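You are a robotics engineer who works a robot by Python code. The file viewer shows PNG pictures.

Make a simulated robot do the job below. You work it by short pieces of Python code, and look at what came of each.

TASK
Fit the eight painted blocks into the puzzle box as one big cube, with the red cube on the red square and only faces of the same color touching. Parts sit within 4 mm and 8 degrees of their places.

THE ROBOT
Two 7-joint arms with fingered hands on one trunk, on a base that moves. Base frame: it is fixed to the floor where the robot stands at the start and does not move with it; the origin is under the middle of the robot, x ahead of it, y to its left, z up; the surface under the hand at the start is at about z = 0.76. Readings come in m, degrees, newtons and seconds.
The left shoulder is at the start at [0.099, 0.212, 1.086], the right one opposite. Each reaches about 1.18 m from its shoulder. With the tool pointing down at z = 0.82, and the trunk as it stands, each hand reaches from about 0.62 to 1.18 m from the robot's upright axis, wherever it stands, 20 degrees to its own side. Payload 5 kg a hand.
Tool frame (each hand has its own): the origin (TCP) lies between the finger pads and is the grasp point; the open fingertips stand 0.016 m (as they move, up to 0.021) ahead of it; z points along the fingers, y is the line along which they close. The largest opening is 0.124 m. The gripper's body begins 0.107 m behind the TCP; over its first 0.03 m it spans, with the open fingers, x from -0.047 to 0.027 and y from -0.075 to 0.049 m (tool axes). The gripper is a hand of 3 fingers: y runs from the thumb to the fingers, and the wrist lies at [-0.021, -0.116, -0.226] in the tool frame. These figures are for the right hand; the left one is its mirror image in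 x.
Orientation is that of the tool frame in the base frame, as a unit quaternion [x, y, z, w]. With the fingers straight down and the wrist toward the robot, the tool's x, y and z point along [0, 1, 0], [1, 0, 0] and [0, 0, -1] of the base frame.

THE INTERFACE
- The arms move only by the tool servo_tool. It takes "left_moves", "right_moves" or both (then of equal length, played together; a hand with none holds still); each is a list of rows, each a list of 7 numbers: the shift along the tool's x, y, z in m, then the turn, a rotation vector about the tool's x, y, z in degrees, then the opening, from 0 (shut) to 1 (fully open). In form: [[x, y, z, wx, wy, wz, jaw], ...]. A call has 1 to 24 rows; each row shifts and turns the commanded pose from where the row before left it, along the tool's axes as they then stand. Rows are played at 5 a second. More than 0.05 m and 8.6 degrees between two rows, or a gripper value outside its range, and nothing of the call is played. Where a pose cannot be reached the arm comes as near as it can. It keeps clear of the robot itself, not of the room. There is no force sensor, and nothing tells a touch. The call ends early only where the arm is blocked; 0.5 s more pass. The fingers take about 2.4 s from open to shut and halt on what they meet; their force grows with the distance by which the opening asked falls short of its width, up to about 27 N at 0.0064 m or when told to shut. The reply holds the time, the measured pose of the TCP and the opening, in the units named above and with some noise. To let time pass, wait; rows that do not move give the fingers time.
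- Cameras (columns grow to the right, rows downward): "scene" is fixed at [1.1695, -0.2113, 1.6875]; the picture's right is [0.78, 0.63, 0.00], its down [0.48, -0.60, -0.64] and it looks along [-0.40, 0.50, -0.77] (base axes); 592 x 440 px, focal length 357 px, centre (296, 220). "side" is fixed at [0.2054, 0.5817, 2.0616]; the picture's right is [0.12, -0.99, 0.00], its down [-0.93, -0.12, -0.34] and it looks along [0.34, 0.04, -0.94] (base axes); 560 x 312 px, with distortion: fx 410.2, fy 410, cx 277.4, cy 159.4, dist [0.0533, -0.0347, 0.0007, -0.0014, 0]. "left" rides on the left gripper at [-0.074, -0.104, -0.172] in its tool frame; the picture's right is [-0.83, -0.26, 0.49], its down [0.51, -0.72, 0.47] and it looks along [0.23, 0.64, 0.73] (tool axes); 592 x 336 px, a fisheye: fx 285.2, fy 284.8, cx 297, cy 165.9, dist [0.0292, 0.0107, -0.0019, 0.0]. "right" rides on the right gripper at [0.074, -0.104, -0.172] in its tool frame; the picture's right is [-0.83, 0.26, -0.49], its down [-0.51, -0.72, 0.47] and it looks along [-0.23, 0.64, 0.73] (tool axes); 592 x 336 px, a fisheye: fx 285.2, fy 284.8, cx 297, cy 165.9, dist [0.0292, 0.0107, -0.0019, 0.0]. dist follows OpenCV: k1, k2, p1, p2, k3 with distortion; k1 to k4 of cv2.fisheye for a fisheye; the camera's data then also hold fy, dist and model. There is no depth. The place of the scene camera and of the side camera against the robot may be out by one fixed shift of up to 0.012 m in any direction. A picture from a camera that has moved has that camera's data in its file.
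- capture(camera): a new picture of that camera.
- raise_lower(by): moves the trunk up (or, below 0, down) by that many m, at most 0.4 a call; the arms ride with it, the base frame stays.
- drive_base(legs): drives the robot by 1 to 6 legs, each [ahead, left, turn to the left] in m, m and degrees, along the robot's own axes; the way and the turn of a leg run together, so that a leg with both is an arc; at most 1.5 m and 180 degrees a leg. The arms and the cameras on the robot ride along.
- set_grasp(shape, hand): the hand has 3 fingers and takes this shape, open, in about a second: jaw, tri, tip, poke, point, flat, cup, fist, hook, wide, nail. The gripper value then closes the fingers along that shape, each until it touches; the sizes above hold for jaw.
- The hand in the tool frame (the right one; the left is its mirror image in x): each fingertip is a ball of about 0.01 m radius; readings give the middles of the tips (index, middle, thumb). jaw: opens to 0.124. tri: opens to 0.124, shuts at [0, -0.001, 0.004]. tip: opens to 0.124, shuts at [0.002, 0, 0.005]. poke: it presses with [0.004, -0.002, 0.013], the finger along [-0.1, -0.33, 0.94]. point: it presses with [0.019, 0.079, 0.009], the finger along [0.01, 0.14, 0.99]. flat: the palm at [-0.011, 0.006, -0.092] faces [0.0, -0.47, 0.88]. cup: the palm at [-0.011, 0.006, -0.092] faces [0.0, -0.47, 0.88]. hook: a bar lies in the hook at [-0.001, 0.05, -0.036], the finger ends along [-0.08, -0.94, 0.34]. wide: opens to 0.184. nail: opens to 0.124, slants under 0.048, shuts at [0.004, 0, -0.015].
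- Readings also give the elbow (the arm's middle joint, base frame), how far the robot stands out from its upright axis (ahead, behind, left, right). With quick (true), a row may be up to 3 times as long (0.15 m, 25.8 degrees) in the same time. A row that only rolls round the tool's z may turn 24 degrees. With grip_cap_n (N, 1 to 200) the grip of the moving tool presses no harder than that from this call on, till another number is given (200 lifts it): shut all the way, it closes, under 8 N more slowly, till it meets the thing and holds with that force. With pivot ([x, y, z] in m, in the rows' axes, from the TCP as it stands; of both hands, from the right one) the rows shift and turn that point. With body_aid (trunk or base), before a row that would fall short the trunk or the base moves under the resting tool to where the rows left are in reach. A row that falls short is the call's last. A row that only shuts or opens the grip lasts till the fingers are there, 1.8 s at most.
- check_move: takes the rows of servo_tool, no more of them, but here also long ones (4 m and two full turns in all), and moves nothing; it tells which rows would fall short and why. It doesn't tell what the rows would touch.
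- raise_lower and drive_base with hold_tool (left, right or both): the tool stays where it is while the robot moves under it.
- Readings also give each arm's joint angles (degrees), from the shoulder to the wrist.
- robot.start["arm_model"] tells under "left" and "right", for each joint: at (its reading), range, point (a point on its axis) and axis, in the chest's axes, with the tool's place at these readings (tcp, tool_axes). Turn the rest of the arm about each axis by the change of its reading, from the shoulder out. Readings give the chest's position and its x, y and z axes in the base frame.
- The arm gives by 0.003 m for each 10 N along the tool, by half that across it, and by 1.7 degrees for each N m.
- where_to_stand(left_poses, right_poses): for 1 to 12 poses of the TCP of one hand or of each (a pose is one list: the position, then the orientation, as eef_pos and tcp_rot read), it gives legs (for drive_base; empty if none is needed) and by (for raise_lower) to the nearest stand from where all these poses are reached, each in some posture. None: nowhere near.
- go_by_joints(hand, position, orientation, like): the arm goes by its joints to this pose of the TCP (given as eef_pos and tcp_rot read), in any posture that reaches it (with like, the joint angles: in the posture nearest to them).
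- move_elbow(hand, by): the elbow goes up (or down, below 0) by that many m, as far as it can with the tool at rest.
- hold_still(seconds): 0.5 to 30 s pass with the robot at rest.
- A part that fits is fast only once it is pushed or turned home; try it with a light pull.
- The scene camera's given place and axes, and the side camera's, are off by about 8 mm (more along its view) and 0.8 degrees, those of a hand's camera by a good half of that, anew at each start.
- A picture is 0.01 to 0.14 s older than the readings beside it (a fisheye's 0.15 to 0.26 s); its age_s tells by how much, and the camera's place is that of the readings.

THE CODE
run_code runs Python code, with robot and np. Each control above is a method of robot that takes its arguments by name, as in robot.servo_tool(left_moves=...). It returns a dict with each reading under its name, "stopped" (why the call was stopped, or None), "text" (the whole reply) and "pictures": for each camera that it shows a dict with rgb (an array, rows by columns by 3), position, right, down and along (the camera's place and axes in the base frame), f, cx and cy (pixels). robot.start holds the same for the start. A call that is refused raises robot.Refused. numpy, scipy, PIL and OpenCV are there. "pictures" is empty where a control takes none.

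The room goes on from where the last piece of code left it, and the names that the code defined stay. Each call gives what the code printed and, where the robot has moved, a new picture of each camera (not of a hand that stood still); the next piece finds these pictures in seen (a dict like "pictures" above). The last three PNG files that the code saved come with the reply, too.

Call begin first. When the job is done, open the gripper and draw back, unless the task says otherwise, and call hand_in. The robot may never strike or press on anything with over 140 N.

Request:
begin()

```text
The code runs in /workdir/runs/start0.
clock: 0.0
left_eef_pos: [0.5184, 0.6595, 1.0266]
left_tcp_rot: [0.707, 0.707, -0.001, 0.0]
left_width: 0.1238
left_shape: jaw
left_fingertips: [[-0.0094, 0.0712, 0.0037], [0.0161, 0.0715, 0.0053], [-0.0005, -0.0725, 0.002]]
left_joint angles: [26.9, 68.1, 53.8, 110.6, 77.7, -100.1, 2.6]
left_elbow: [0.0966, 0.6668, 0.9339]
right_eef_pos: [0.6849, 0.0645, 1.0219]
right_tcp_rot: [0.707, 0.707, 0.0, -0.001]
right_width: 0.1235
right_shape: jaw
right_fingertips: [[0.0097, 0.0708, 0.0035], [-0.0158, 0.0717, 0.0049], [-0.0003, -0.0724, 0.0022]]
right_joint angles: [116.5, 19.4, -58.4, 114.5, 51.8, -115.2, 73.6]
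right_elbow: [0.5581, -0.341, 1.0265]
trunk travel left (down, up): [-0.275, 0.288]
robot x, y, heading: [-0.0013, -0.0028, -0.0]
stands out: [0.781, 0.297, 0.766, 0.427]
chest position: [0.0832, -0.0001, 1.098]
chest axes: [[0.8074, 0.0, -0.59], [0.0, 1.0, 0.0], [0.59, 0.0, 0.8074]]
at 0 s; pictures: scene, right, left, side
```

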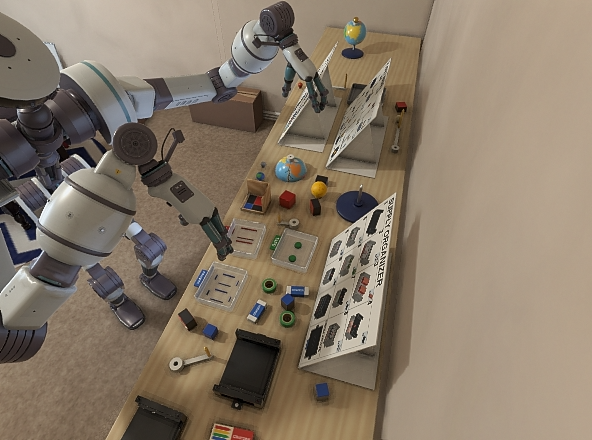

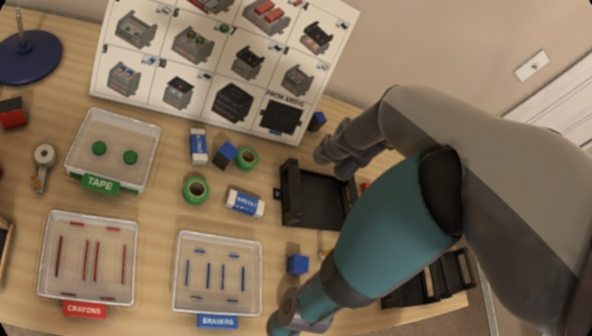

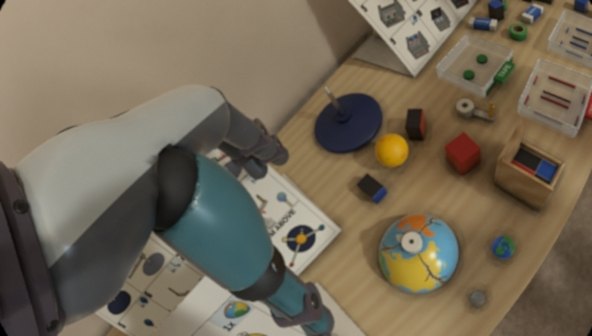

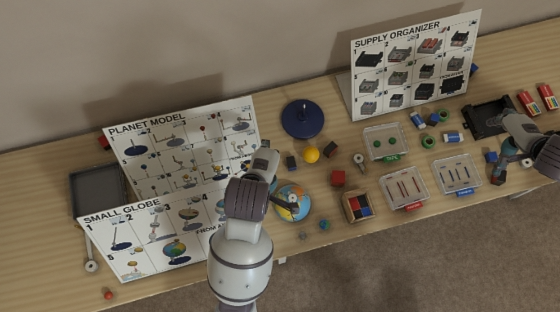

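```python
import cv2, json
from PIL import Image
print(robot.start.keys())
for k,v in robot.start.items():
    if k not in ('pictures',): print(k, v)
for n,p in robot.start['pictures'].items():
    print(n, {k:(v if k!='rgb' else v.shape) for k,v in p.items()})
def save(p,name,crop=None,s=3):
    im=p['rgb'] if isinstance(p,dict) else p
    if crop: 
        x0,y0,x1,y1=crop; im=im[y0:y1,x0:x1]
    im=cv2.resize(np.ascontiguousarray(im),None,fx=s,fy=s,interpolation=cv2.INTER_CUBIC)
    Image.fromarray(im).save(name)
P=robot.start['pictures']
save(P['scene'],'a.png',(150,120,420,440),4)
save(P['side'],'b.png',(250,70,560,270),4)
save(P['left'],'c.png',(300,0,592,336),4)
```

```text
dict_keys(['stopped', 'text', 'clock', 'left_eef_pos', 'left_tcp_rot', 'left_width', 'left_shape', 'left_fingertips', 'left_joint angles', 'left_elbow', 'right_eef_pos', 'right_tcp_rot', 'right_width', 'right_shape', 'right_fingertips', 'right_joint angles', 'right_elbow', 'trunk travel left (down, up)', 'robot x, y, heading', 'stands out', 'chest position', 'chest axes', 'pictures', 'arm_model'])
stopped None
text clock: 0.0
left_eef_pos: [0.5184, 0.6595, 1.0266]
left_tcp_rot: [0.707, 0.707, -0.001, 0.0]
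left_width: 0.1238
left_shape: jaw
left_fingertips: [[-0.0094, 0.0712, 0.0037], [0.0161, 0.0715, 0.0053], [-0.0005, -0.0725, 0.002]]
left_joint angles: [26.9, 68.1, 53.8, 110.6, 77.7, -100.1, 2.6]
left_elbow: [0.0966, 0.6668, 0.9339]
right_eef_pos: [0.6849, 0.0645, 1.0219]
right_tcp_rot: [0.707, 0.707, 0.0, -0.001]
right_width: 0.1235
right_shape: jaw
right_fingertips: [[0.0097, 0.0708, 0.0035], [-0.0158, 0.0717, 0.0049], [-0.0003, -0.0724, 0.0022]]
right_joint angles: [116.5, 19.4, -58.4, 114.5, 51.8, -115.2, 73.6]
right_elbow: [0.5581, -0.341, 1.0265]
trunk travel left (down, up): [-0.275, 0.288]
robot x, y, heading: [-0.0013, -0.0028, -0.0]
stands out: [0.781, 0.297, 0.766, 0.427]
chest position: [0.0832, -0.0001, 1.098]
chest axes: [[0.8074, 0.0, -0.59], [0.0, 1.0, 0.0], [0.59, 0.0, 0.8074]]
clock 0.0
left_eef_pos [0.5184, 0.6595, 1.0266]
left_tcp_rot [0.707, 0.707, -0.001, 0.0]
left_width 0.1238
left_shape jaw
left_fingertips [[-0.0094, 0.0712, 0.0037], [0.0161, 0.0715, 0.0053], [-0.0005, -0.0725, 0.002]]
left_joint angles [26.9, 68.1, 53.8, 110.6, 77.7, -100.1, 2.6]
left_elbow [0.0966, 0.6668, 0.9339]
right_eef_pos [0.6849, 0.0645, 1.0219]
right_tcp_rot [0.707, 0.707, 0.0, -0.001]
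right_width 0.1235
right_shape jaw
right_fingertips [[0.0097, 0.0708, 0.0035], [-0.0158, 0.0717, 0.0049], [-0.0003, -0.0724, 0.0022]]
right_joint angles [116.5, 19.4, -58.4, 114.5, 51.8, -115.2, 73.6]
right_elbow [0.5581, -0.341, 1.0265]
trunk travel left (down, up) [-0.275, 0.288]
robot x, y, heading [-0.0013, -0.0028, -0.0]
stands out [0.781, 0.297, 0.766, 0.427]
chest position [0.0832, -0.0001, 1.098]
chest axes [[0.8074, 0.0, -0.59], [0.0, 1.0, 0.0], [0.59, 0.0, 0.8074]]
arm_model {'left': {'at': [26.9, 68.15, 53.76, 110.59, 77.74, -100.09, 2.64], 'range': [[-66.0, 170.0], [-23.0, 147.0], [-147.0, 147.0], [2.0, 144.0], [-164.0, 164.0], [-115.0, 115.0], [-172.0, 172.0]], 'point': [[0.02, 0.1279, 0.0], [0.02, 0.2117, 0.0], [0.0442, 0.3449, -0.0476], [0.1073, 0.6665, -0.1252], [0.1319, 0.6951, 0.0156], [0.1671, 0.6815, 0.3135], [0.2197, 0.6815, 0.2976]], 'axis': [[0.0, -1.0, 0.0], [0.8918, 0.0, 0.4525], [-0.1684, -0.9281, 0.3319], [0.9675, -0.22, -0.1243], [-0.1172, 0.0454, -0.9921], [-0.0133, -0.9989, -0.0441], [-0.9571, 0.0, 0.2896]], 'slides': [False, False, False, False, False, False, False], 'tcp': [0.3937, 0.6601, 0.1998], 'tool_axes': [[-0.0001, 1.0, 0.0], [0.8073, 0.0001, 0.5901], [0.5901, 0.0, -0.8073]]}, 'right': {'at': [116.55, 19.41, -58.36, 114.51, 51.83, -115.17, 73.65], 'range': [[-66.0, 170.0], [-23.0, 147.0], [-147.0, 147.0], [2.0, 144.0], [-164.0, 164.0], [-115.0, 115.0], [-172.0, 172.0]], 'point': [[0.02, -0.128, 0.0], [0.02, -0.2117, 0.0], [0.1411, -0.2594, 0.0605], [0.4243, -0.3419, 0.223], [0.4051, -0.218, 0.2976], [0.3051, 0.0428, 0.4078], [0.3577, 0.0428, 0.3919]], 'axis': [[0.0, -1.0, 0.0], [0.4469, 0.0, -0.8946], [0.8437, -0.3323, 0.4215], [-0.5364, -0.4948, 0.6837], [-0.3331, 0.8685, 0.3672], [0.2781, -0.2816, 0.9183], [0.9571, 0.0, -0.2898]],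 'slides': [False, False, False, False, False, False, False], 'tcp': [0.5316, 0.0641, 0.2941], 'tool_axes': [[0.0, 1.0, 0.0], [0.8074, 0.0, 0.5899], [0.5899, 0.0, -0.8074]]}}
scene {'position': array([ 1.1695, -0.2113,  1.6875]), 'right': array([0.7782, 0.628 , 0.    ]), 'down': array([ 0.4806, -0.5957, -0.6435]), 'along': array([-0.4041,  0.5008, -0.7654]), 'f': 357.1, 'cx': 296.0, 'cy': 220.0, 'age_s': 0.026, 'rgb': (440, 592, 3)}
right {'position': array([0.5827, 0.1387, 1.1929]), 'right': array([ 0.2605, -0.8303,  0.4926]), 'down': array([-0.7217, -0.5064, -0.4719]), 'along': array([ 0.6413, -0.2325, -0.7312]), 'f': 285.2, 'cx': 297.0, 'cy': 165.9, 'fy': 284.8, 'dist': array([ 0.0292,  0.0107, -0.0019,  0.    ]), 'model': 'fisheye', 'age_s': 0.196, 'rgb': (336, 592, 3)}
left {'position': array([0.4132, 0.5858, 1.2004]), 'right': array([-0.2605, -0.8303, -0.4926]), 'down': array([-0.7226,  0.5061, -0.4709]), 'along': array([ 0.6403,  0.2334, -0.7318]), 'f': 285.2, 'cx': 297.0, 'cy': 165.9, 'fy': 284.8, 'dist': array([ 0.0292,  0.0107, -0.0019,  0.    ]), 'model': 'fisheye', 'age_s': 0.184, 'rgb': (336, 592, 3)}
side {'position': array([0.2054, 0.5817, 2.0616]), 'right': array([ 0.1226, -0.9925,  0.    ]), 'down': array([-0.9321, -0.1151, -0.3435]), 'along': array([ 0.3409,  0.0421, -0.9392]), 'f': 410.2, 'cx': 277.4, 'cy': 159.4, 'fy': 410.0, 'dist': array([ 0.0533, -0.0347,  0.0007, -0.0014,  0.    ]), 'model': 'radial', 'age_s': 0.039, 'rgb': (312, 560, 3)}
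at 0 s; pictures: a.png, b.png, c.png
```

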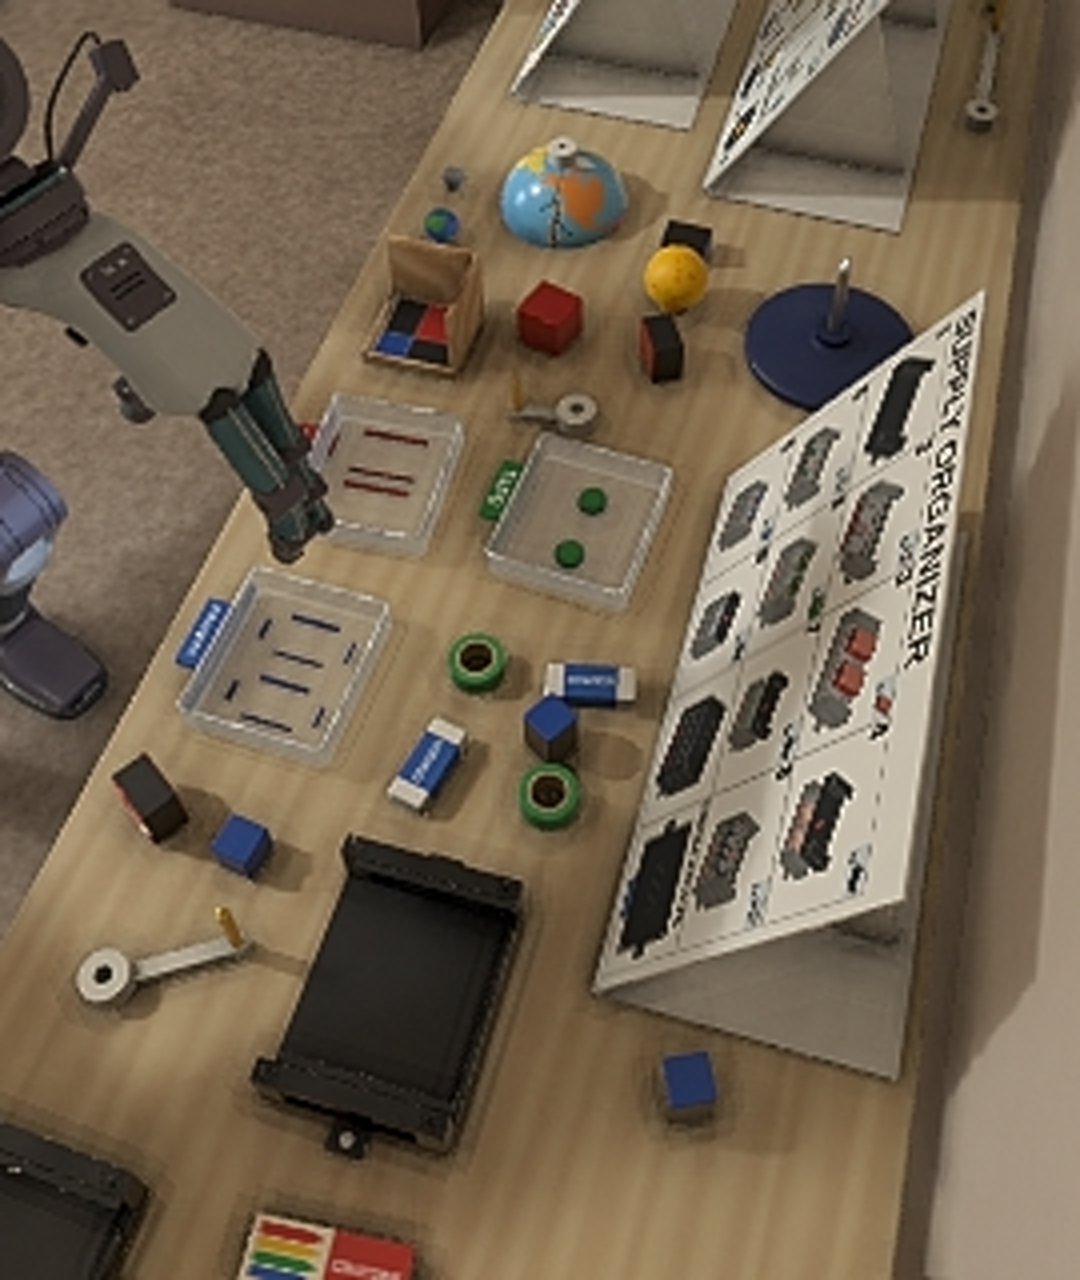

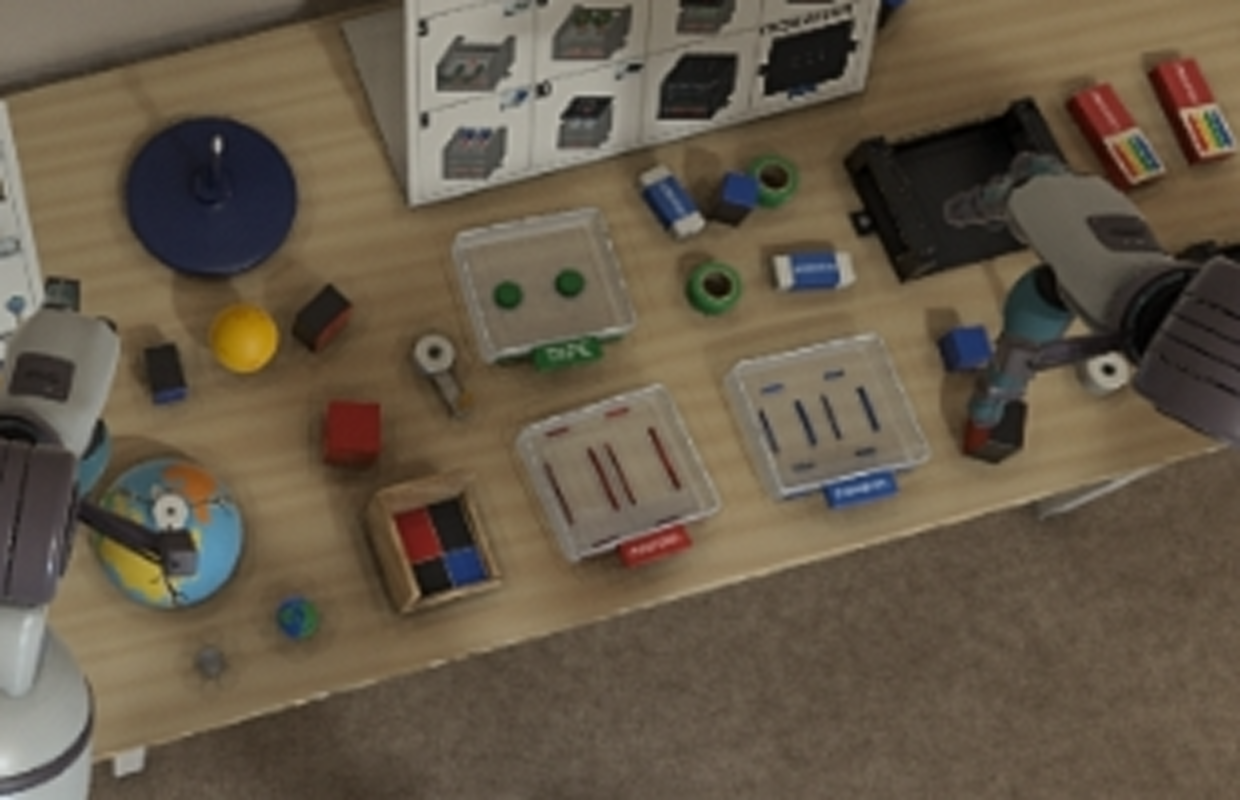

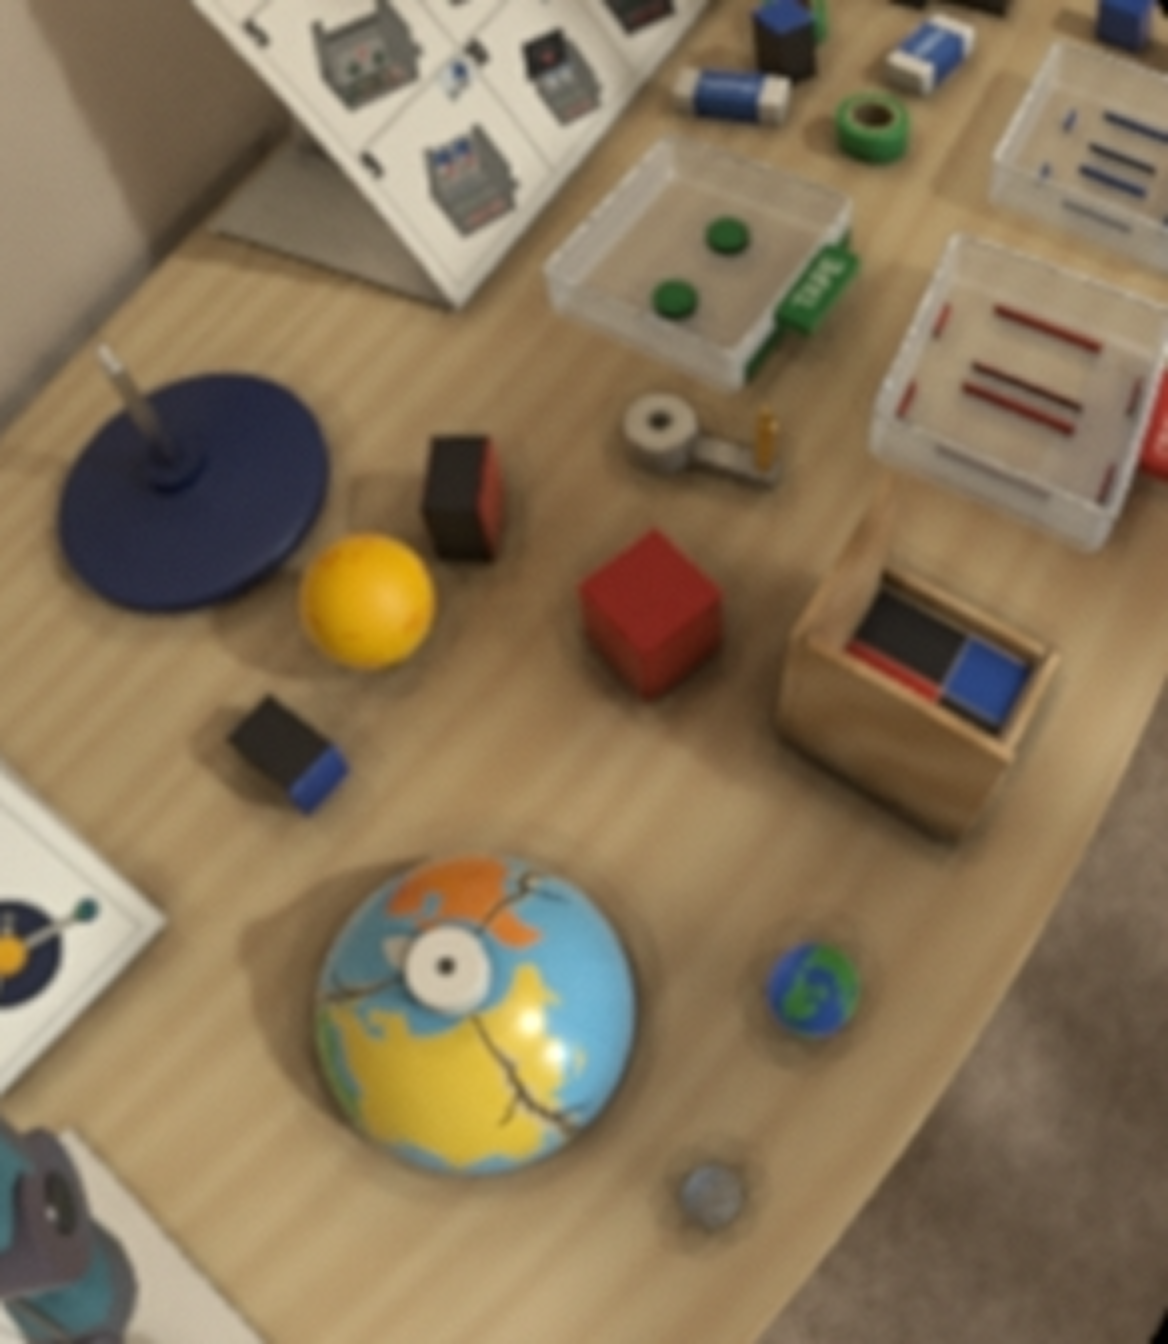

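```python
from scipy.spatial.transform import Rotation as Rot
def camR(p): return np.array([p['right'],p['down'],p['along']]).T
def K(p): return np.array([[p['f'],0,p['cx']],[0,p.get('fy',p['f']),p['cy']],[0,0,1.]])
def ray(p,u,v):
    pt=np.array([[[u,v]]],float)
    m=p.get('model')
    if m=='fisheye': n=cv2.fisheye.undistortPoints(pt,K(p),np.array(p['dist'],float))[0,0]
    elif m=='radial': n=cv2.undistortPoints(pt,K(p),np.array(p['dist'],float))[0,0]
    else: n=np.array([(u-p['cx'])/p['f'],(v-p['cy'])/p['f']])
    d=camR(p)@np.array([n[0],n[1],1]); return d/np.linalg.norm(d)
def onz(p,u,v,z):
    d=ray(p,u,v); o=np.array(p['position']); return o+d*(z-o[2])/d[2]
def proj(p,X):
    X=np.atleast_2d(np.array(X,float)); c=(X-p['position'])@camR(p)
    m=p.get('model')
    if m=='fisheye':
        r=np.hypot(c[:,0],c[:,1]); th=np.arctan2(r,c[:,2]); k=p['dist']
        td=th*(1+k[0]*th**2+k[1]*th**4+k[2]*th**6+k[3]*th**8); s=td/np.maximum(r,1e-9)
        return np.c_[p['cx']+p['f']*c[:,0]*s,p['cy']+p['fy']*c[:,1]*s]
    x=c[:,0]/c[:,2]; y=c[:,1]/c[:,2]
    if m=='radial':
        k1,k2,p1,p2,k3=p['dist']; r2=x*x+y*y; g=1+k1*r2+k2*r2**2+k3*r2**3
        x,y=x*g+2*p1*x*y+p2*(r2+2*x*x), y*g+p1*(r2+2*y*y)+2*p2*x*y
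    return np.c_[p['cx']+p['f']*x,p['cy']+p.get('fy',p['f'])*y]
def tri(obs):
    A=np.zeros((3,3));b=np.zeros(3)
    for p,u,v in obs:
        d=ray(p,u,v);M=np.eye(3)-np.outer(d,d);A+=M;b+=M@p['position']
    X=np.linalg.solve(A,b)
    return X,[np.round(proj(p,X)[0]-[u,v],1) for p,u,v in obs]
np.set_printoptions(precision=4,suppress=True,linewidth=160)
sc=lambda u,v:(P['scene'],150+u/4-.375,120+v/4-.375)
sd=lambda u,v:(P['side'],250+u/4-.375,70+v/4-.375)
lf=lambda u,v:(P['left'],300+u/4-.375,v/4-.375)
print('redcube top',tri([sc(550,303),sd(352,428),lf(652,592)]))
print('blue sq',tri([sc(394,345),sd(465,565),lf(988,683)]))
print('green dot',tri([sc(593,499),sd(508,293),lf(675,297)]))
print('RB1 top',tri([sc(660,333),sd(320,310),lf(457,470)]))
print('BB lying top',tri([sc(688,235),sd(163,365),lf(283,745)]))
print('BB stand top',tri([sc(551,715),sd(738,190),lf(783,18)]))
print('blue cube top',tri([sc(243,838),sd(968,347)]))
print('RB2 top',tri([sc(145,785),sd(1003,425)]))
print('BB3',onz(*sc(688,1078),0.80))
print('RB3',onz(P['scene'],401,105,0.79), onz(P['side'],104,141,0.79))
for uv in [(0,775),(500,662),(1230,450)]: print('edge',onz(*sd(*uv),0.76))
for uv in [(10,100),(340,15)]: print('back',onz(*sd(*uv),0.76))
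save(P['scene'],'a.png',(270,10,440,190),6)
save(P['side'],'b.png',(40,80,300,312),4)
save(P['right'],'c.png',(150,80,400,336),4)
```

```text
redcube top (array([0.6183, 0.4416, 0.8033]), [array([ 3.4, -0.1]), array([-1.1,  2.6]), array([ 5.3, -4. ])])
blue sq (array([0.5244, 0.3402, 0.7687]), [array([3.1, 0.5]), array([-1.2,  3.2]), array([ 4. , -5.4])])
green dot (array([0.7636, 0.3175, 0.773 ]), [array([3.3, 0.4]), array([-1.4,  2.6]), array([ 3.4, -3.8])])
RB1 top (array([0.7147, 0.4739, 0.8064]), [array([ 4.1, -0.6]), array([-0.6,  2.8]), array([ 5.1, -3.2])])
BB lying top (array([0.6528, 0.5977, 0.7935]), [array([ 3.5, -1. ]), array([-1.1,  3.6]), array([ 5.2, -5. ])])
BB stand top (array([0.8683, 0.137 , 0.8048]), [array([2.9, 0.9]), array([-1.4,  2.2]), array([ 2., -3.])])
blue cube top (array([ 0.7598, -0.0546,  0.7973]), [array([ 0.6, -0.1]), array([0.4, 0.3])])
RB2 top (array([ 0.6899, -0.072 ,  0.811 ]), [array([ 0.9, -0.1]), array([0.7, 0.4])])
BB3 [1.0695 0.0074 0.8   ]
RB3 [0.6388 1.1993 0.79  ] [0.6612 1.2184 0.79  ]
edge [0.3288 0.683  0.76  ]
edge [0.4631 0.3045 0.76  ]
edge [ 0.7119 -0.2763  0.76  ]
back [0.912  0.7601 0.76  ]
back [1.0354 0.4736 0.76  ]
at 0 s; pictures: a.png, b.png, c.png
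```

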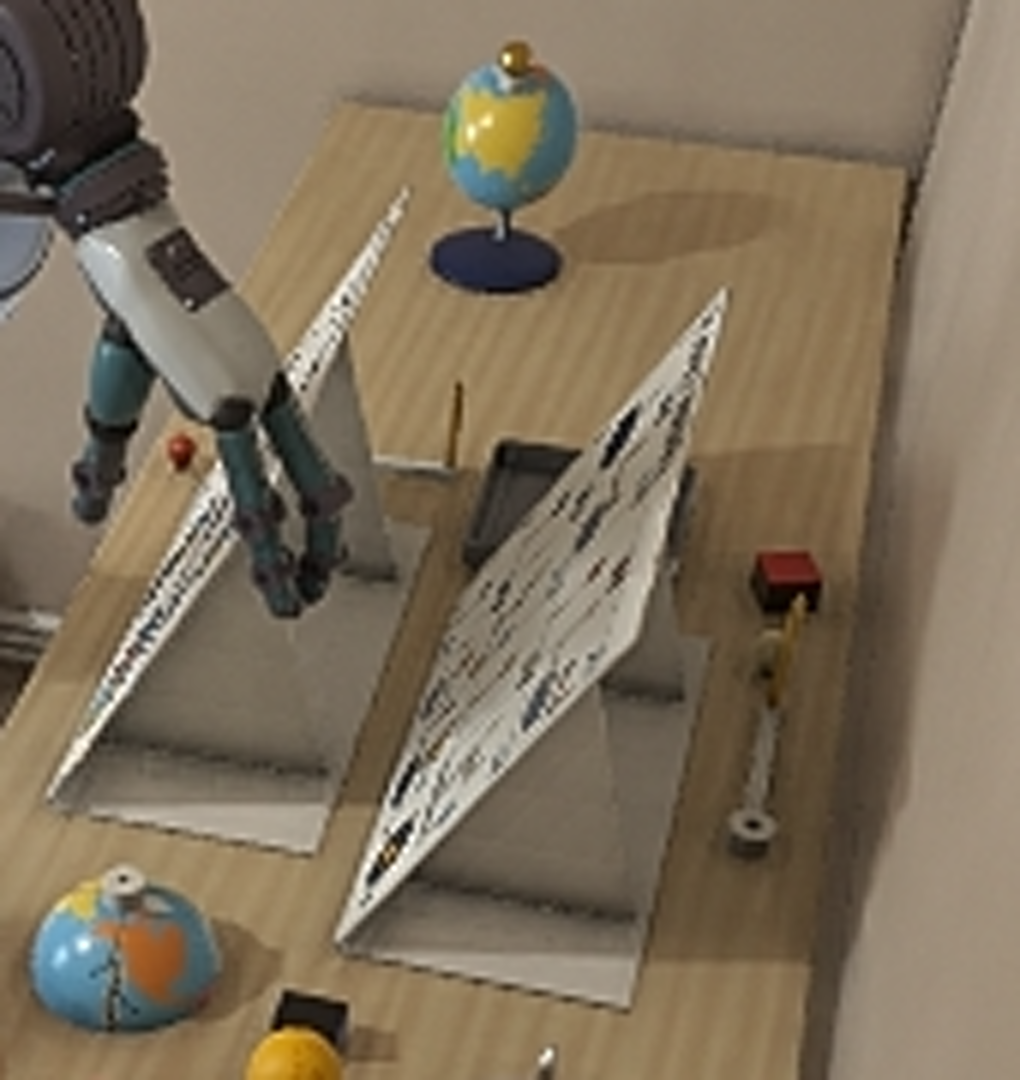

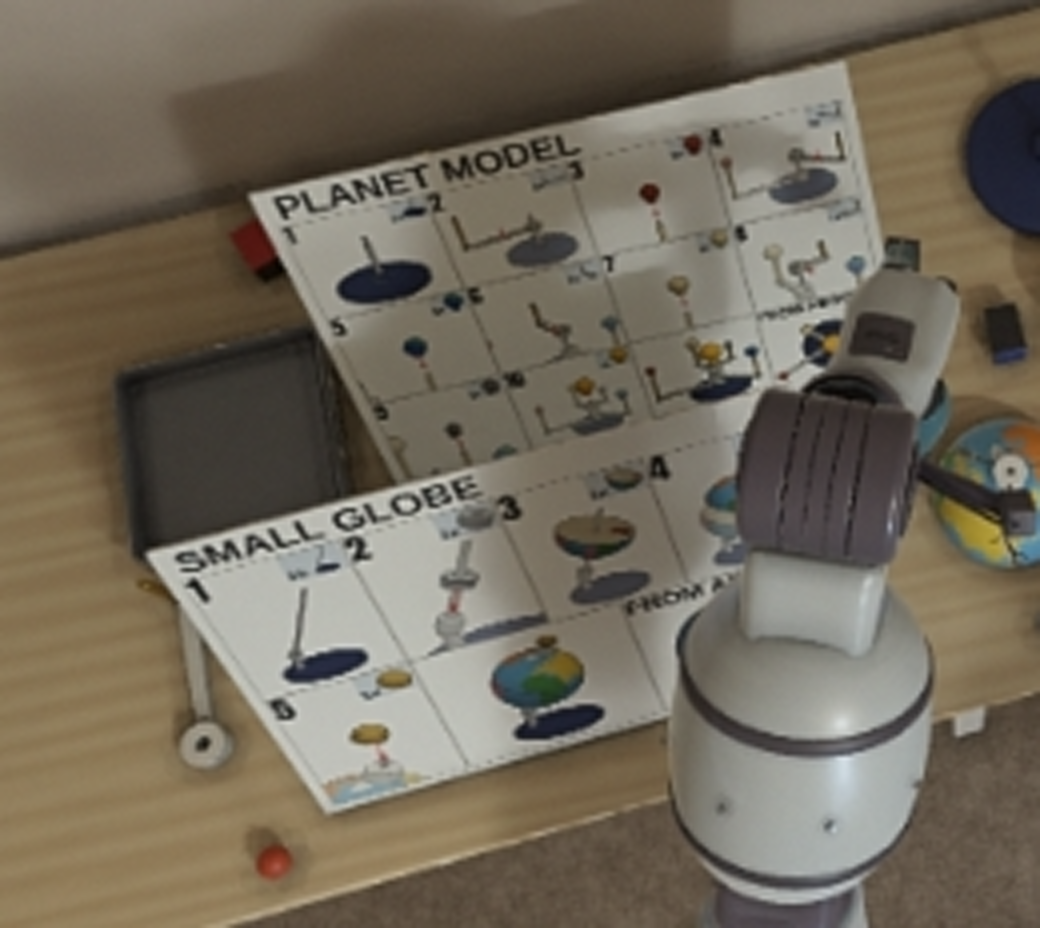

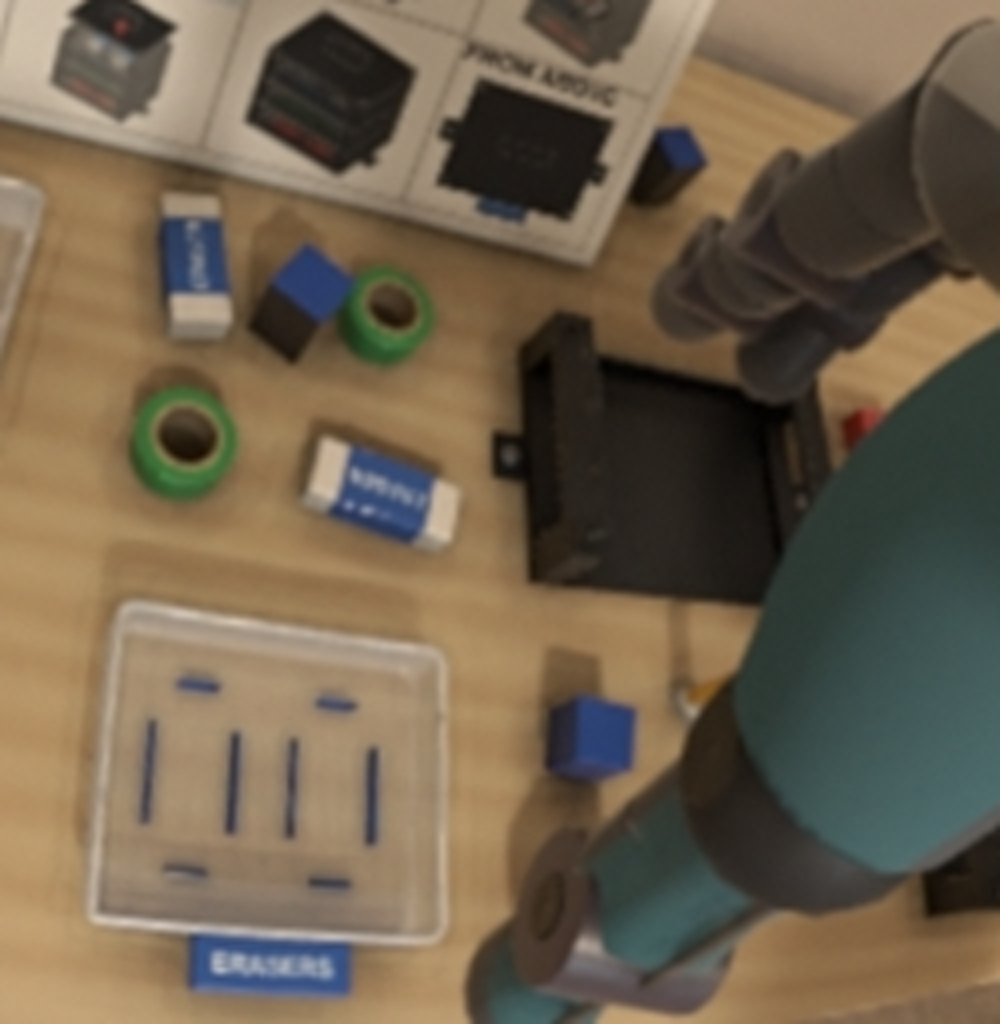

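```python
import time
sc2=lambda u,v:(P['scene'],270+u/6-.42,10+v/6-.42)
sd2=lambda u,v:(P['side'],40+u/4-.375,80+v/4-.375)
print('planet TL',tri([sc2(725,288),sd2(250,193)]))
print('planet TR',tri([sc2(640,640),sd2(845,62)]))
print('planet BR',onz(*sc2(337,943),0.76))
print('planet back R',onz(*sc2(630,1008),0.76),'back L',onz(*sc2(712,645),0.76))
print('globe TL',tri([sc2(408,187),sd2(147,550)]))
print('globe BL',onz(*sd2(330,812),0.76),'BR',onz(*sc2(48,800),0.76),'backR',onz(*sc2(320,853),0.76))
print('supply TL',tri([sc(983,290),(P['side'],351,39)]))
print('supply TR',tri([sc(903,900),(P['side'],481.5,9)]))
print('supply BR',tri([sc(595,990),sd(862,88)]),'BL',onz(*sd(412,205),0.76),'backR',onz(*sc(897,1078),0.76))
print('table far corners',onz(*sc2(340,100),0.76),onz(*sc2(905,168),0.76))
print('box corner top',tri([sc(474,249),sd(372,490),lf(797,630)]))
print('box left wall front top',tri([sc(390,237),sd(406,612),lf(1008,755)]))
print('box lip corner',tri([sc(364,355),sd(502,582),lf(1057,652)]))
print('box far wall right top',tri([sc(451,305),sd(470,472),lf(893,478)]))
print('globe',tri([sc(563,148),sd(170,511),lf(446,967)]))
print('rod top',tri([sc(845,260),sd(218,138),lf(104,350)]))
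print('small globe top',onz(*sc2(497,260),0.765))
print('pin', onz(*sc2(752,826),0.775), onz(*sc2(772,700),0.765))
```

```text
planet TL (array([0.5984, 1.0988, 1.0376]), [array([ 3.2, -1.8]), array([2.8, 4.1])])
planet TR (array([0.7549, 0.7207, 1.0328]), [array([ 2.4, -1. ]), array([1.5, 2.4])])
planet BR [0.6001 0.6781 0.76  ]
planet back R [0.7792 0.7442 0.76  ] back L [0.6232 1.1237 0.76  ]
globe TL (array([0.3536, 1.0959, 1.0355]), [array([ 3.2, -1.6]), array([3.5, 4.5])])
globe BL [0.2283 1.0554 0.76  ] BR [0.3582 0.6725 0.76  ] backR [0.5381 0.7445 0.76  ]
supply TL (array([0.9704, 0.4526, 1.0396]), [array([ 3.6, -1.3]), array([1.6, 2.8])])
supply TR (array([1.1296, 0.0736, 1.04  ]), [array([ 1.3, -0.3]), array([0.5, 0.6])])
supply BR (array([0.996 , 0.0176, 0.7879]), [array([ 1.2, -0.3]), array([0.7, 0.6])]) BL [0.8524 0.3967 0.76  ] backR [1.1636 0.0969 0.76  ]
table far corners [-0.1651  1.7433  0.76  ] [0.3656 1.9635 0.76  ]
box corner top (array([0.5555, 0.4234, 0.8431]), [array([ 4.5, -0.1]), array([0.1, 3.4]), array([ 5.8, -3.9])])
box left wall front top (array([0.4768, 0.3913, 0.832 ]), [array([2.5, 0.3]), array([0. , 0.3]), array([5.8, 0.7])])
box lip corner (array([0.5152, 0.3113, 0.7739]), [array([2.6, 0.6]), array([-1.1,  2.6]), array([ 3.6, -4.4])])
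box far wall right top (array([0.5825, 0.355 , 0.8442]), [array([2.6, 0.6]), array([-1.4,  2. ]), array([ 4.8, -4.2])])
globe (array([0.5219, 0.5795, 0.8381]), [array([ 3.6, -1. ]), array([-1.3,  3. ]), array([ 8.9, -5.3])])
rod top (array([0.8198, 0.5759, 0.8805]), [array([ 4. , -1.1]), array([-1.5,  3.5]), array([ 5. , -4.4])])
small globe top [0.1641 1.5346 0.765 ]
pin [0.7574 0.934  0.775 ] [0.694  1.0832 0.765 ]
at 0 s; pictures: none, as the robot has not moved
```

```python
LOG=[]; PICS=[]
ST=dict(robot.start)
JAW={'left':1.0,'right':1.0}
def upd(r,quiet=False):
    global ST
    for k,v in r.items():
        if k!='pictures': ST[k]=v
    if r.get('stopped'): print('STOPPED:',r['stopped'])
    return r
def pose(h,r=None):
    r=r or ST
    return np.array(r[h+'_eef_pos'],float),Rot.from_quat(r[h+'_tcp_rot'])
def rows_to(p0,R0,p1,R1,j0,j1,step=0.03,astep=7.0,nmin=1):
    rv=(R0.inv()*R1).as_rotvec()
    n=int(max(nmin,np.ceil(np.linalg.norm(p1-p0)/step),np.ceil(np.degrees(np.linalg.norm(rv))/astep)))
    rows=[]
    for i in range(n):
        Ri=R0*Rot.from_rotvec(rv*i/n)
        rows.append([*map(float,Ri.inv().apply((p1-p0)/n)),*map(float,np.degrees(rv)/n),float(j0+(j1-j0)*(i+1)/n)])
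    return rows
def play(h,rows,**kw):
    r=None
    for i in range(0,len(rows),24):
        r=upd(robot.servo_tool(**{h+'_moves':rows[i:i+24]},**kw))
        JAW[h]=rows[i:i+24][-1][6]
        if r.get('stopped'): break
    return r
def Rdown(yaw,tx=0,ty=0):
    # tool y (thumb->fingers) points along heading yaw; then tilts about tool x, y
    return Rot.from_euler('z',yaw,degrees=True)*Rot.from_matrix(np.array([[0,1,0],[1,0,0],[0,0,-1.]]).T)*Rot.from_euler('XY',[tx,ty],degrees=True)
def show(h):
    p,R=pose(h); print(h,p,'y',R.apply([0,1,0]).round(3),'z',R.apply([0,0,1]).round(3),'w',ST[h+'_width'],'q',ST[h+'_joint angles'],'elb',ST[h+'_elbow'])
r=robot.capture(camera='left'); print(r.keys()); print(r['text'])
rows=[[0,0,-0.025,0,0,0,1]]*4
print(robot.check_move(left_moves=rows,right_moves=rows)['text'])
r=upd(robot.servo_tool(left_moves=rows,right_moves=rows)); print(r['text']); print(r['pictures'].keys())
```

```text
dict_keys(['stopped', 'text', 'taken', 'pictures'])
taken
every row is in reach
left fingertips at the last pose, as now bent (base frame): [[0.59, 0.651, 1.123], [0.59, 0.676, 1.122], [0.447, 0.66, 1.125]]
right fingertips at the last pose, as now bent (base frame): [[0.757, 0.073, 1.118], [0.758, 0.048, 1.117], [0.614, 0.064, 1.12]]
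clock: 1.3
left_eef_pos: [0.5188, 0.6594, 1.1256]
left_tcp_rot: [0.707, 0.707, -0.001, 0.0]
left_width: 0.1238
left_shape: jaw
left_fingertips: [[-0.0094, 0.0712, 0.0037], [0.0161, 0.0715, 0.0053], [-0.0005, -0.0725, 0.002]]
left_joint angles: [30.7, 78.9, 54.4, 104.5, 84.7, -102.7, 5.5]
left_elbow: [0.1128, 0.688, 1.0167]
right_eef_pos: [0.6857, 0.0611, 1.1236]
right_tcp_rot: [0.707, 0.707, -0.001, 0.0]
right_width: 0.1235
right_shape: jaw
right_fingertips: [[0.0097, 0.0708, 0.0035], [-0.0158, 0.0717, 0.0049], [-0.0003, -0.0724, 0.0022]]
right_joint angles: [134.6, 22.0, -64.9, 108.5, 67.7, -109.9, 76.5]
right_elbow: [0.5497, -0.3604, 1.1593]
left joints allow a turn about the tool's z of: [150.0, -50.0]
right joints allow a turn about the tool's z of: [100.0, -210.0]
trunk travel left (down, up): [-0.275, 0.288]
robot x, y, heading: [-0.0014, -0.0028, -0.0]
stands out: [0.781, 0.298, 0.779, 0.445]
chest position: [0.0833, 0.0011, 1.0944]
chest axes: [[0.8049, 0.0001, -0.5934], [0.0, 1.0, 0.0], [0.5934, 0.0, 0.8049]]
dict_keys([])
at 1 s; pictures: scene, right, left, side
```

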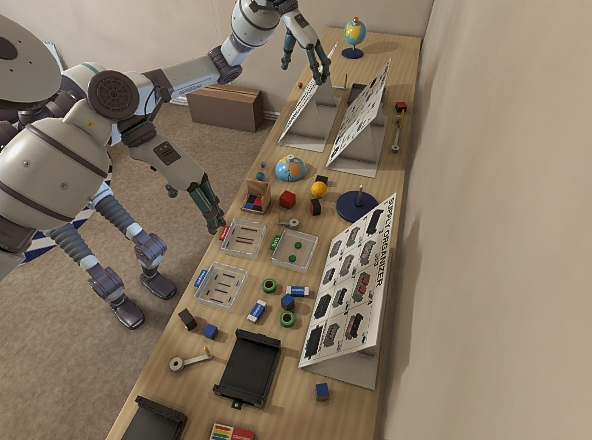

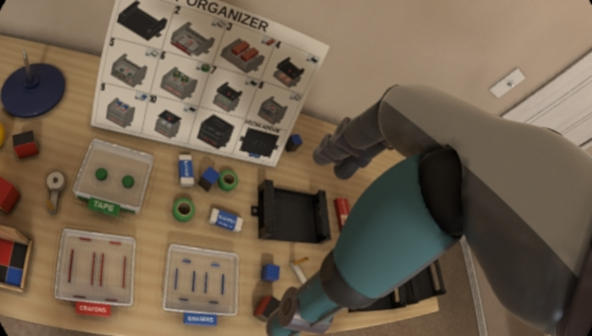

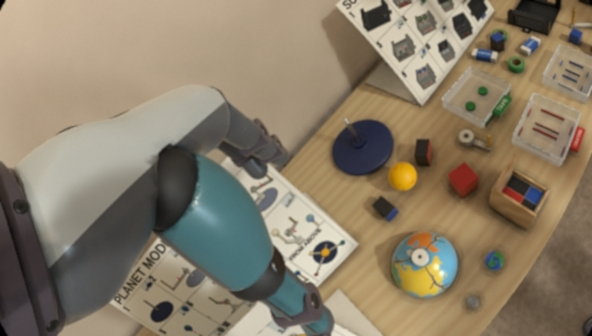

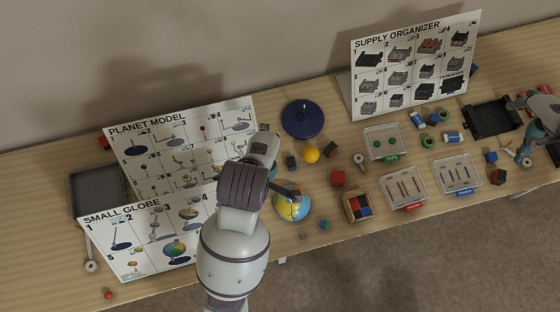

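```python
def cap(c):
    p=robot.capture(camera=c)['pictures'][c]; 
    return p
PICS.append(('start',robot.start['pictures'])); PICS.append(('up',dict(seen)))
r=upd(robot.drive_base(legs=[[0,0,22],[-0.14,0.10,0]])); print(r['text'])
```

```text
clock: 4.7
left_eef_pos: [0.0614, 0.8458, 1.1243]
left_tcp_rot: [0.558, 0.83, 0.0, 0.001]
left_width: 0.1236
left_shape: jaw
left_fingertips: [[-0.0094, 0.0712, 0.0037], [0.0161, 0.0715, 0.0053], [-0.0005, -0.0725, 0.002]]
left_joint angles: [30.7, 78.9, 54.3, 104.5, 84.7, -102.7, 5.5]
left_elbow: [-0.3225, 0.7172, 1.0173]
right_eef_pos: [0.4408, 0.3538, 1.1227]
right_tcp_rot: [0.558, 0.83, 0.0, 0.0]
right_width: 0.1235
right_shape: jaw
right_fingertips: [[0.0097, 0.0708, 0.0035], [-0.0158, 0.0717, 0.0049], [-0.0003, -0.0724, 0.0022]]
right_joint angles: [134.5, 22.0, -64.8, 108.6, 67.6, -109.9, 76.6]
right_elbow: [0.4734, -0.0881, 1.1623]
trunk travel left (down, up): [-0.27, 0.293]
robot x, y, heading: [-0.1715, 0.0396, 22.2]
stands out: [0.782, 0.298, 0.779, 0.445]
chest position: [-0.0933, 0.0702, 1.0926]
chest axes: [[0.7453, 0.3032, -0.5938], [-0.3766, 0.9264, 0.0003], [0.5502, 0.2235, 0.8046]]
at 5 s; pictures: scene, right, left, side
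```

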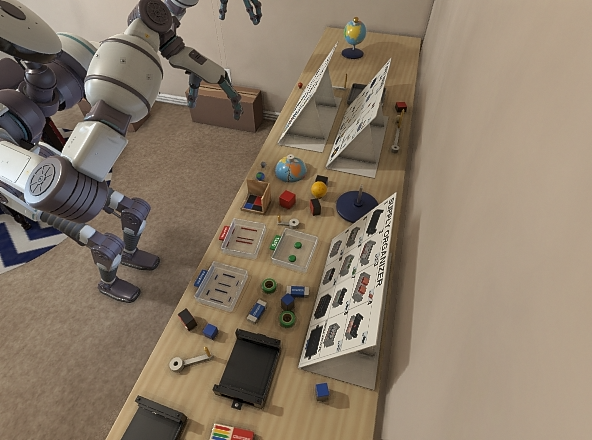

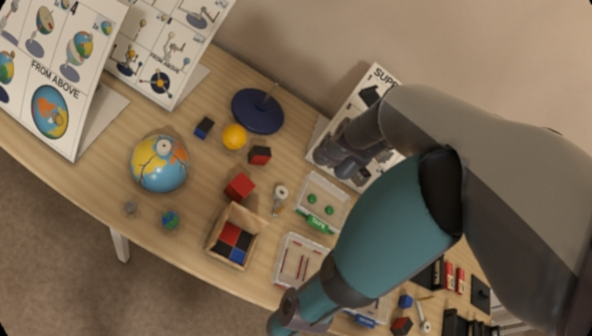

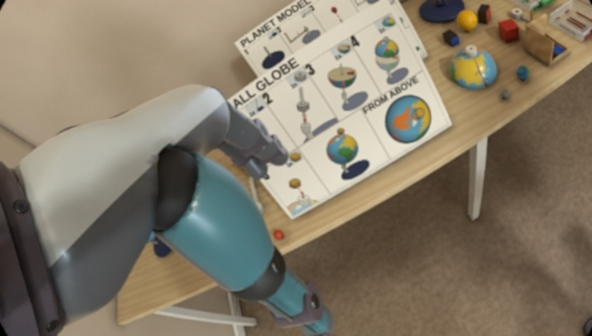

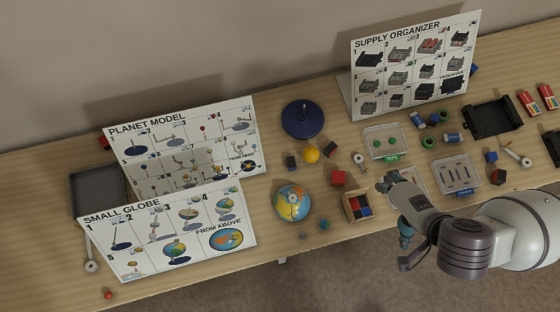

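```python
PICS.append(('turned',dict(seen)))
TH=22.0
nS=np.array([np.cos(np.radians(TH)),np.sin(np.radians(TH)),0]); nT=np.array([-nS[1],nS[0],0]); ez=np.array([0,0,1.])
def T(s,t,z): return s*nS+t*nT+z*ez
def toT(p): return np.array([p@nS,p@nT,p[2]])
def chk(h,p1,R1,jaw=None):
    p0,R0=pose(h); j=JAW[h] if jaw is None else jaw
    rows=rows_to(p0,R0,np.array(p1),R1,j,j,0.05,8.5)
    if len(rows)>24: rows=rows_to(p0,R0,np.array(p1),R1,j,j,0.15,25)
    return robot.check_move(**{h+'_moves':rows})['text']
def goto(h,p1,R1=None,jaw=None,step=0.03,astep=7.0,fix=1,check=True,tol=0.0007,**kw):
    p0,R0=pose(h); p1=np.array(p1,float); R1=R0 if R1 is None else R1
    j1=JAW[h] if jaw is None else jaw
    rows=rows_to(p0,R0,p1,R1,JAW[h],j1,step,astep)
    if check:
        t=chk(h,p1,R1,j1)
        if not t.startswith('every row'): 
            print(t); raise RuntimeError('unreachable')
    r=play(h,rows,**kw)
    if r.get('stopped'): raise RuntimeError('stopped '+str(r['stopped']))
    for i in range(fix):
        p0,R0=pose(h); e=np.linalg.norm(p1-p0); a=np.degrees((R0.inv()*R1).magnitude())
        if e<tol and a<0.4: break
        if e>0.012: print('large err',p1-p0,a); raise RuntimeError('large err')
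        r=play(h,rows_to(p0,R0,p1,R1,j1,j1))
    p0,R0=pose(h)
    return p0-p1
def snap(h,tag=None,wait=0.5):
    if wait: upd(robot.hold_still(seconds=wait))
    p=cap(h); p=dict(p); p['tcp']=pose(h)[0] if h in('left','right') else None
    if h in ('left','right'): p['R']=pose(h)[1]; p['tips']=np.array(ST[h+'_fingertips'])
    p['cam']=h; p['base']=list(ST['robot x, y, heading'])
    if tag: V[tag]=p
    return p
V={}
print(toT(np.array([0.545,0.36,0.76])),toT(pose('right')[0]))
print(goto('right',T(0.66,0.05,0.92),Rdown(22))); show('right')
p=snap('right','b1'); save(p,'a.png',None,2)
print(p['position'],p['tcp']+p['R'].apply([0.074,-0.104,-0.172]))
```

```text
[0.6402 0.1296 0.76  ] [0.5412 0.1629 1.1227]
[-0.0005 -0.0009 -0.0002]
right [0.5927 0.2927 0.9198] y [0.929 0.371 0.003] z [ 0.003  0.001 -1.   ] w 0.1236 q [123.4, 36.7, -77.9, 106.9, 55.9, -87.0, 68.1] elb [0.4706, -0.2046, 1.0649]
[0.4678 0.3221 1.0922] [0.4687 0.3228 1.0919]
at 8 s; pictures: scene, right, side, a.png
```

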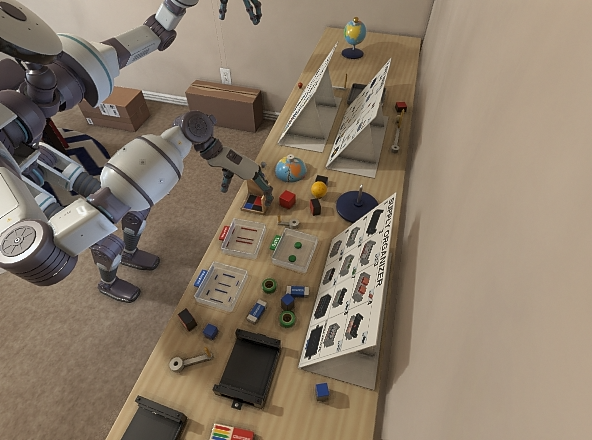

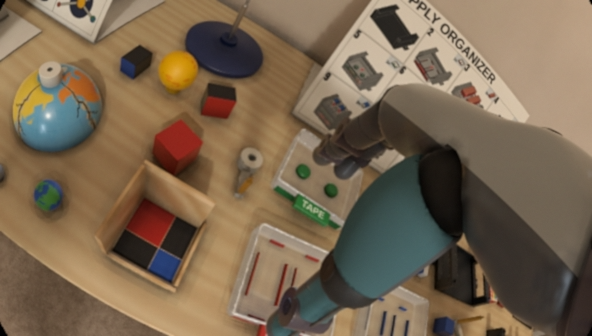

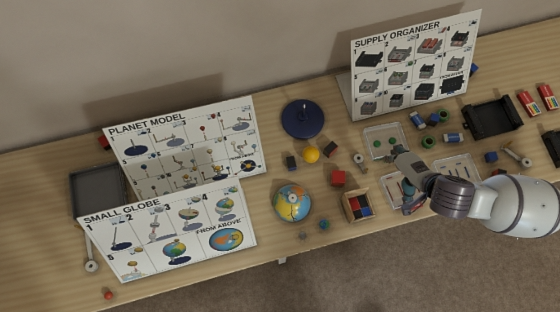

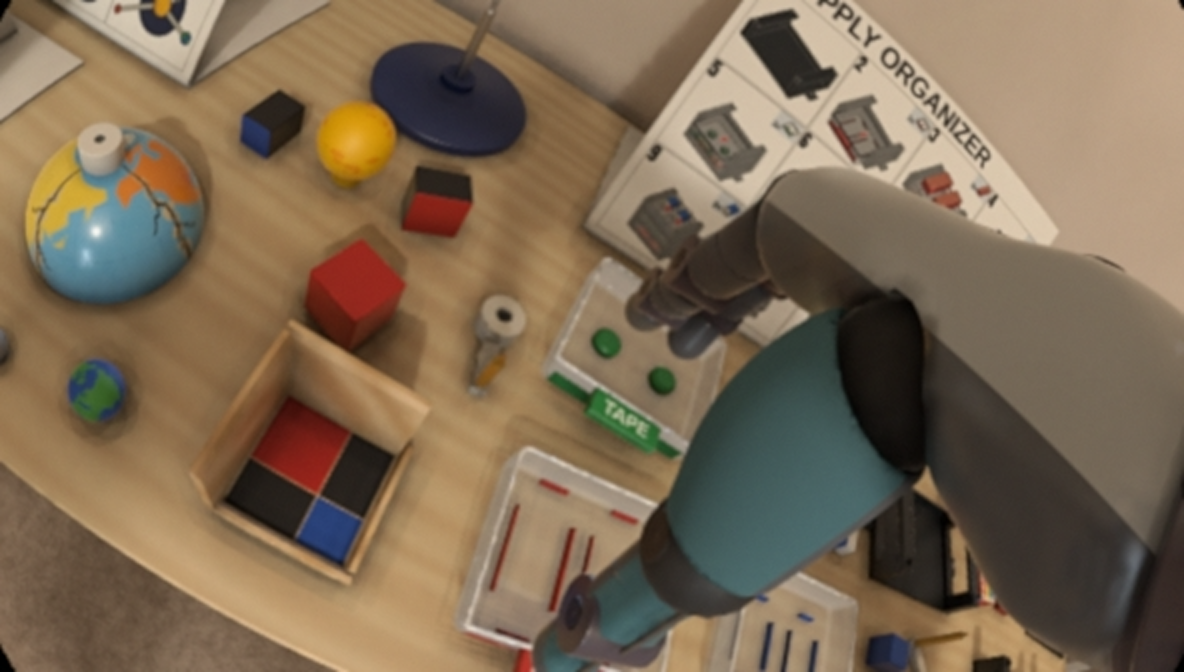

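```python
BOXC=T(0.64,0.13,0.77)
def look_pose(h,target,R,uv,dist):
    # TCP position so that target appears at pixel uv at given distance
    sx=1 if h=='right' else -1
    p0=V['b1'] if h=='right' else V['l0']
    d_tool=p0['R'].inv().apply(ray(p0,*uv))
    return np.array(target)-R.apply(np.array([0.074*sx,-0.104,-0.172])+d_tool*dist)
views={'b2':(Rdown(22,-25,0),(150,220),0.22),'b3':(Rdown(70,0,0),(180,200),0.33),'b4':(Rdown(112,0,0),(190,180),0.33),'b5':(Rdown(-25,0,0),(190,180),0.34),'b6':(Rdown(22,-35,0),(180,200),0.27)}
for k,(R,uv,d) in views.items():
    p=look_pose('right',BOXC,R,uv,d)
    print(k,toT(p),'tips',toT(p+R.apply([0,.08,.015])),toT(p+R.apply([0,-.08,.015])),R.apply([0,0,1]).round(2),chk('right',p,R)[:150])
```

```text
b2 [0.6601 0.0309 0.8199] tips [0.7389 0.0309 0.8401] [0.5939 0.0309 0.7725] [ 0.39  0.16 -0.91] every row is in reach
right fingertips at the last pose, as now bent (base frame): [[0.657, 0.308, 0.848], [0.668, 0.285, 0.848], [0.54, 0.25, 0.79]]
b3 [0.6908 0.0471 0.9   ] tips [0.7443 0.1065 0.885 ] [ 0.6373 -0.0124  0.885 ] [ 0.  0. -1.] every row is in reach
right fingertips at the last pose, as now bent (base frame): [[0.638, 0.371, 0.898], [0.662, 0.363, 0.897], [0.597, 0.233, 0.9]]
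b4 [0.7345 0.0797 0.889 ] tips [0.7345 0.1597 0.874 ] [ 0.7345 -0.0003  0.874 ] [ 0.  0. -1.] every row is in reach
right fingertips at the last pose, as now bent (base frame): [[0.616, 0.41, 0.887], [0.638, 0.42, 0.886], [0.677, 0.281, 0.889]]
b5 [0.5329 0.1053 0.8978] tips [0.5875 0.0468 0.8828] [0.4784 0.1639 0.8828] [ 0.  0. -1.] every row is in reach
right fingertips at the last pose, as now bent (base frame): [[0.522, 0.274, 0.896], [0.512, 0.251, 0.895], [0.389, 0.326, 0.898
b6 [0.5939 0.0403 0.8294] tips [0.668  0.0403 0.863 ] [0.537  0.0403 0.7712] [ 0.53  0.21 -0.82] every row is in reach
right fingertips at the last pose, as now bent (base frame): [[0.587, 0.289, 0.869], [0.598, 0.267, 0.868], [0.481, 0.237, 0.788
at 8 s; pictures: scene, side
```

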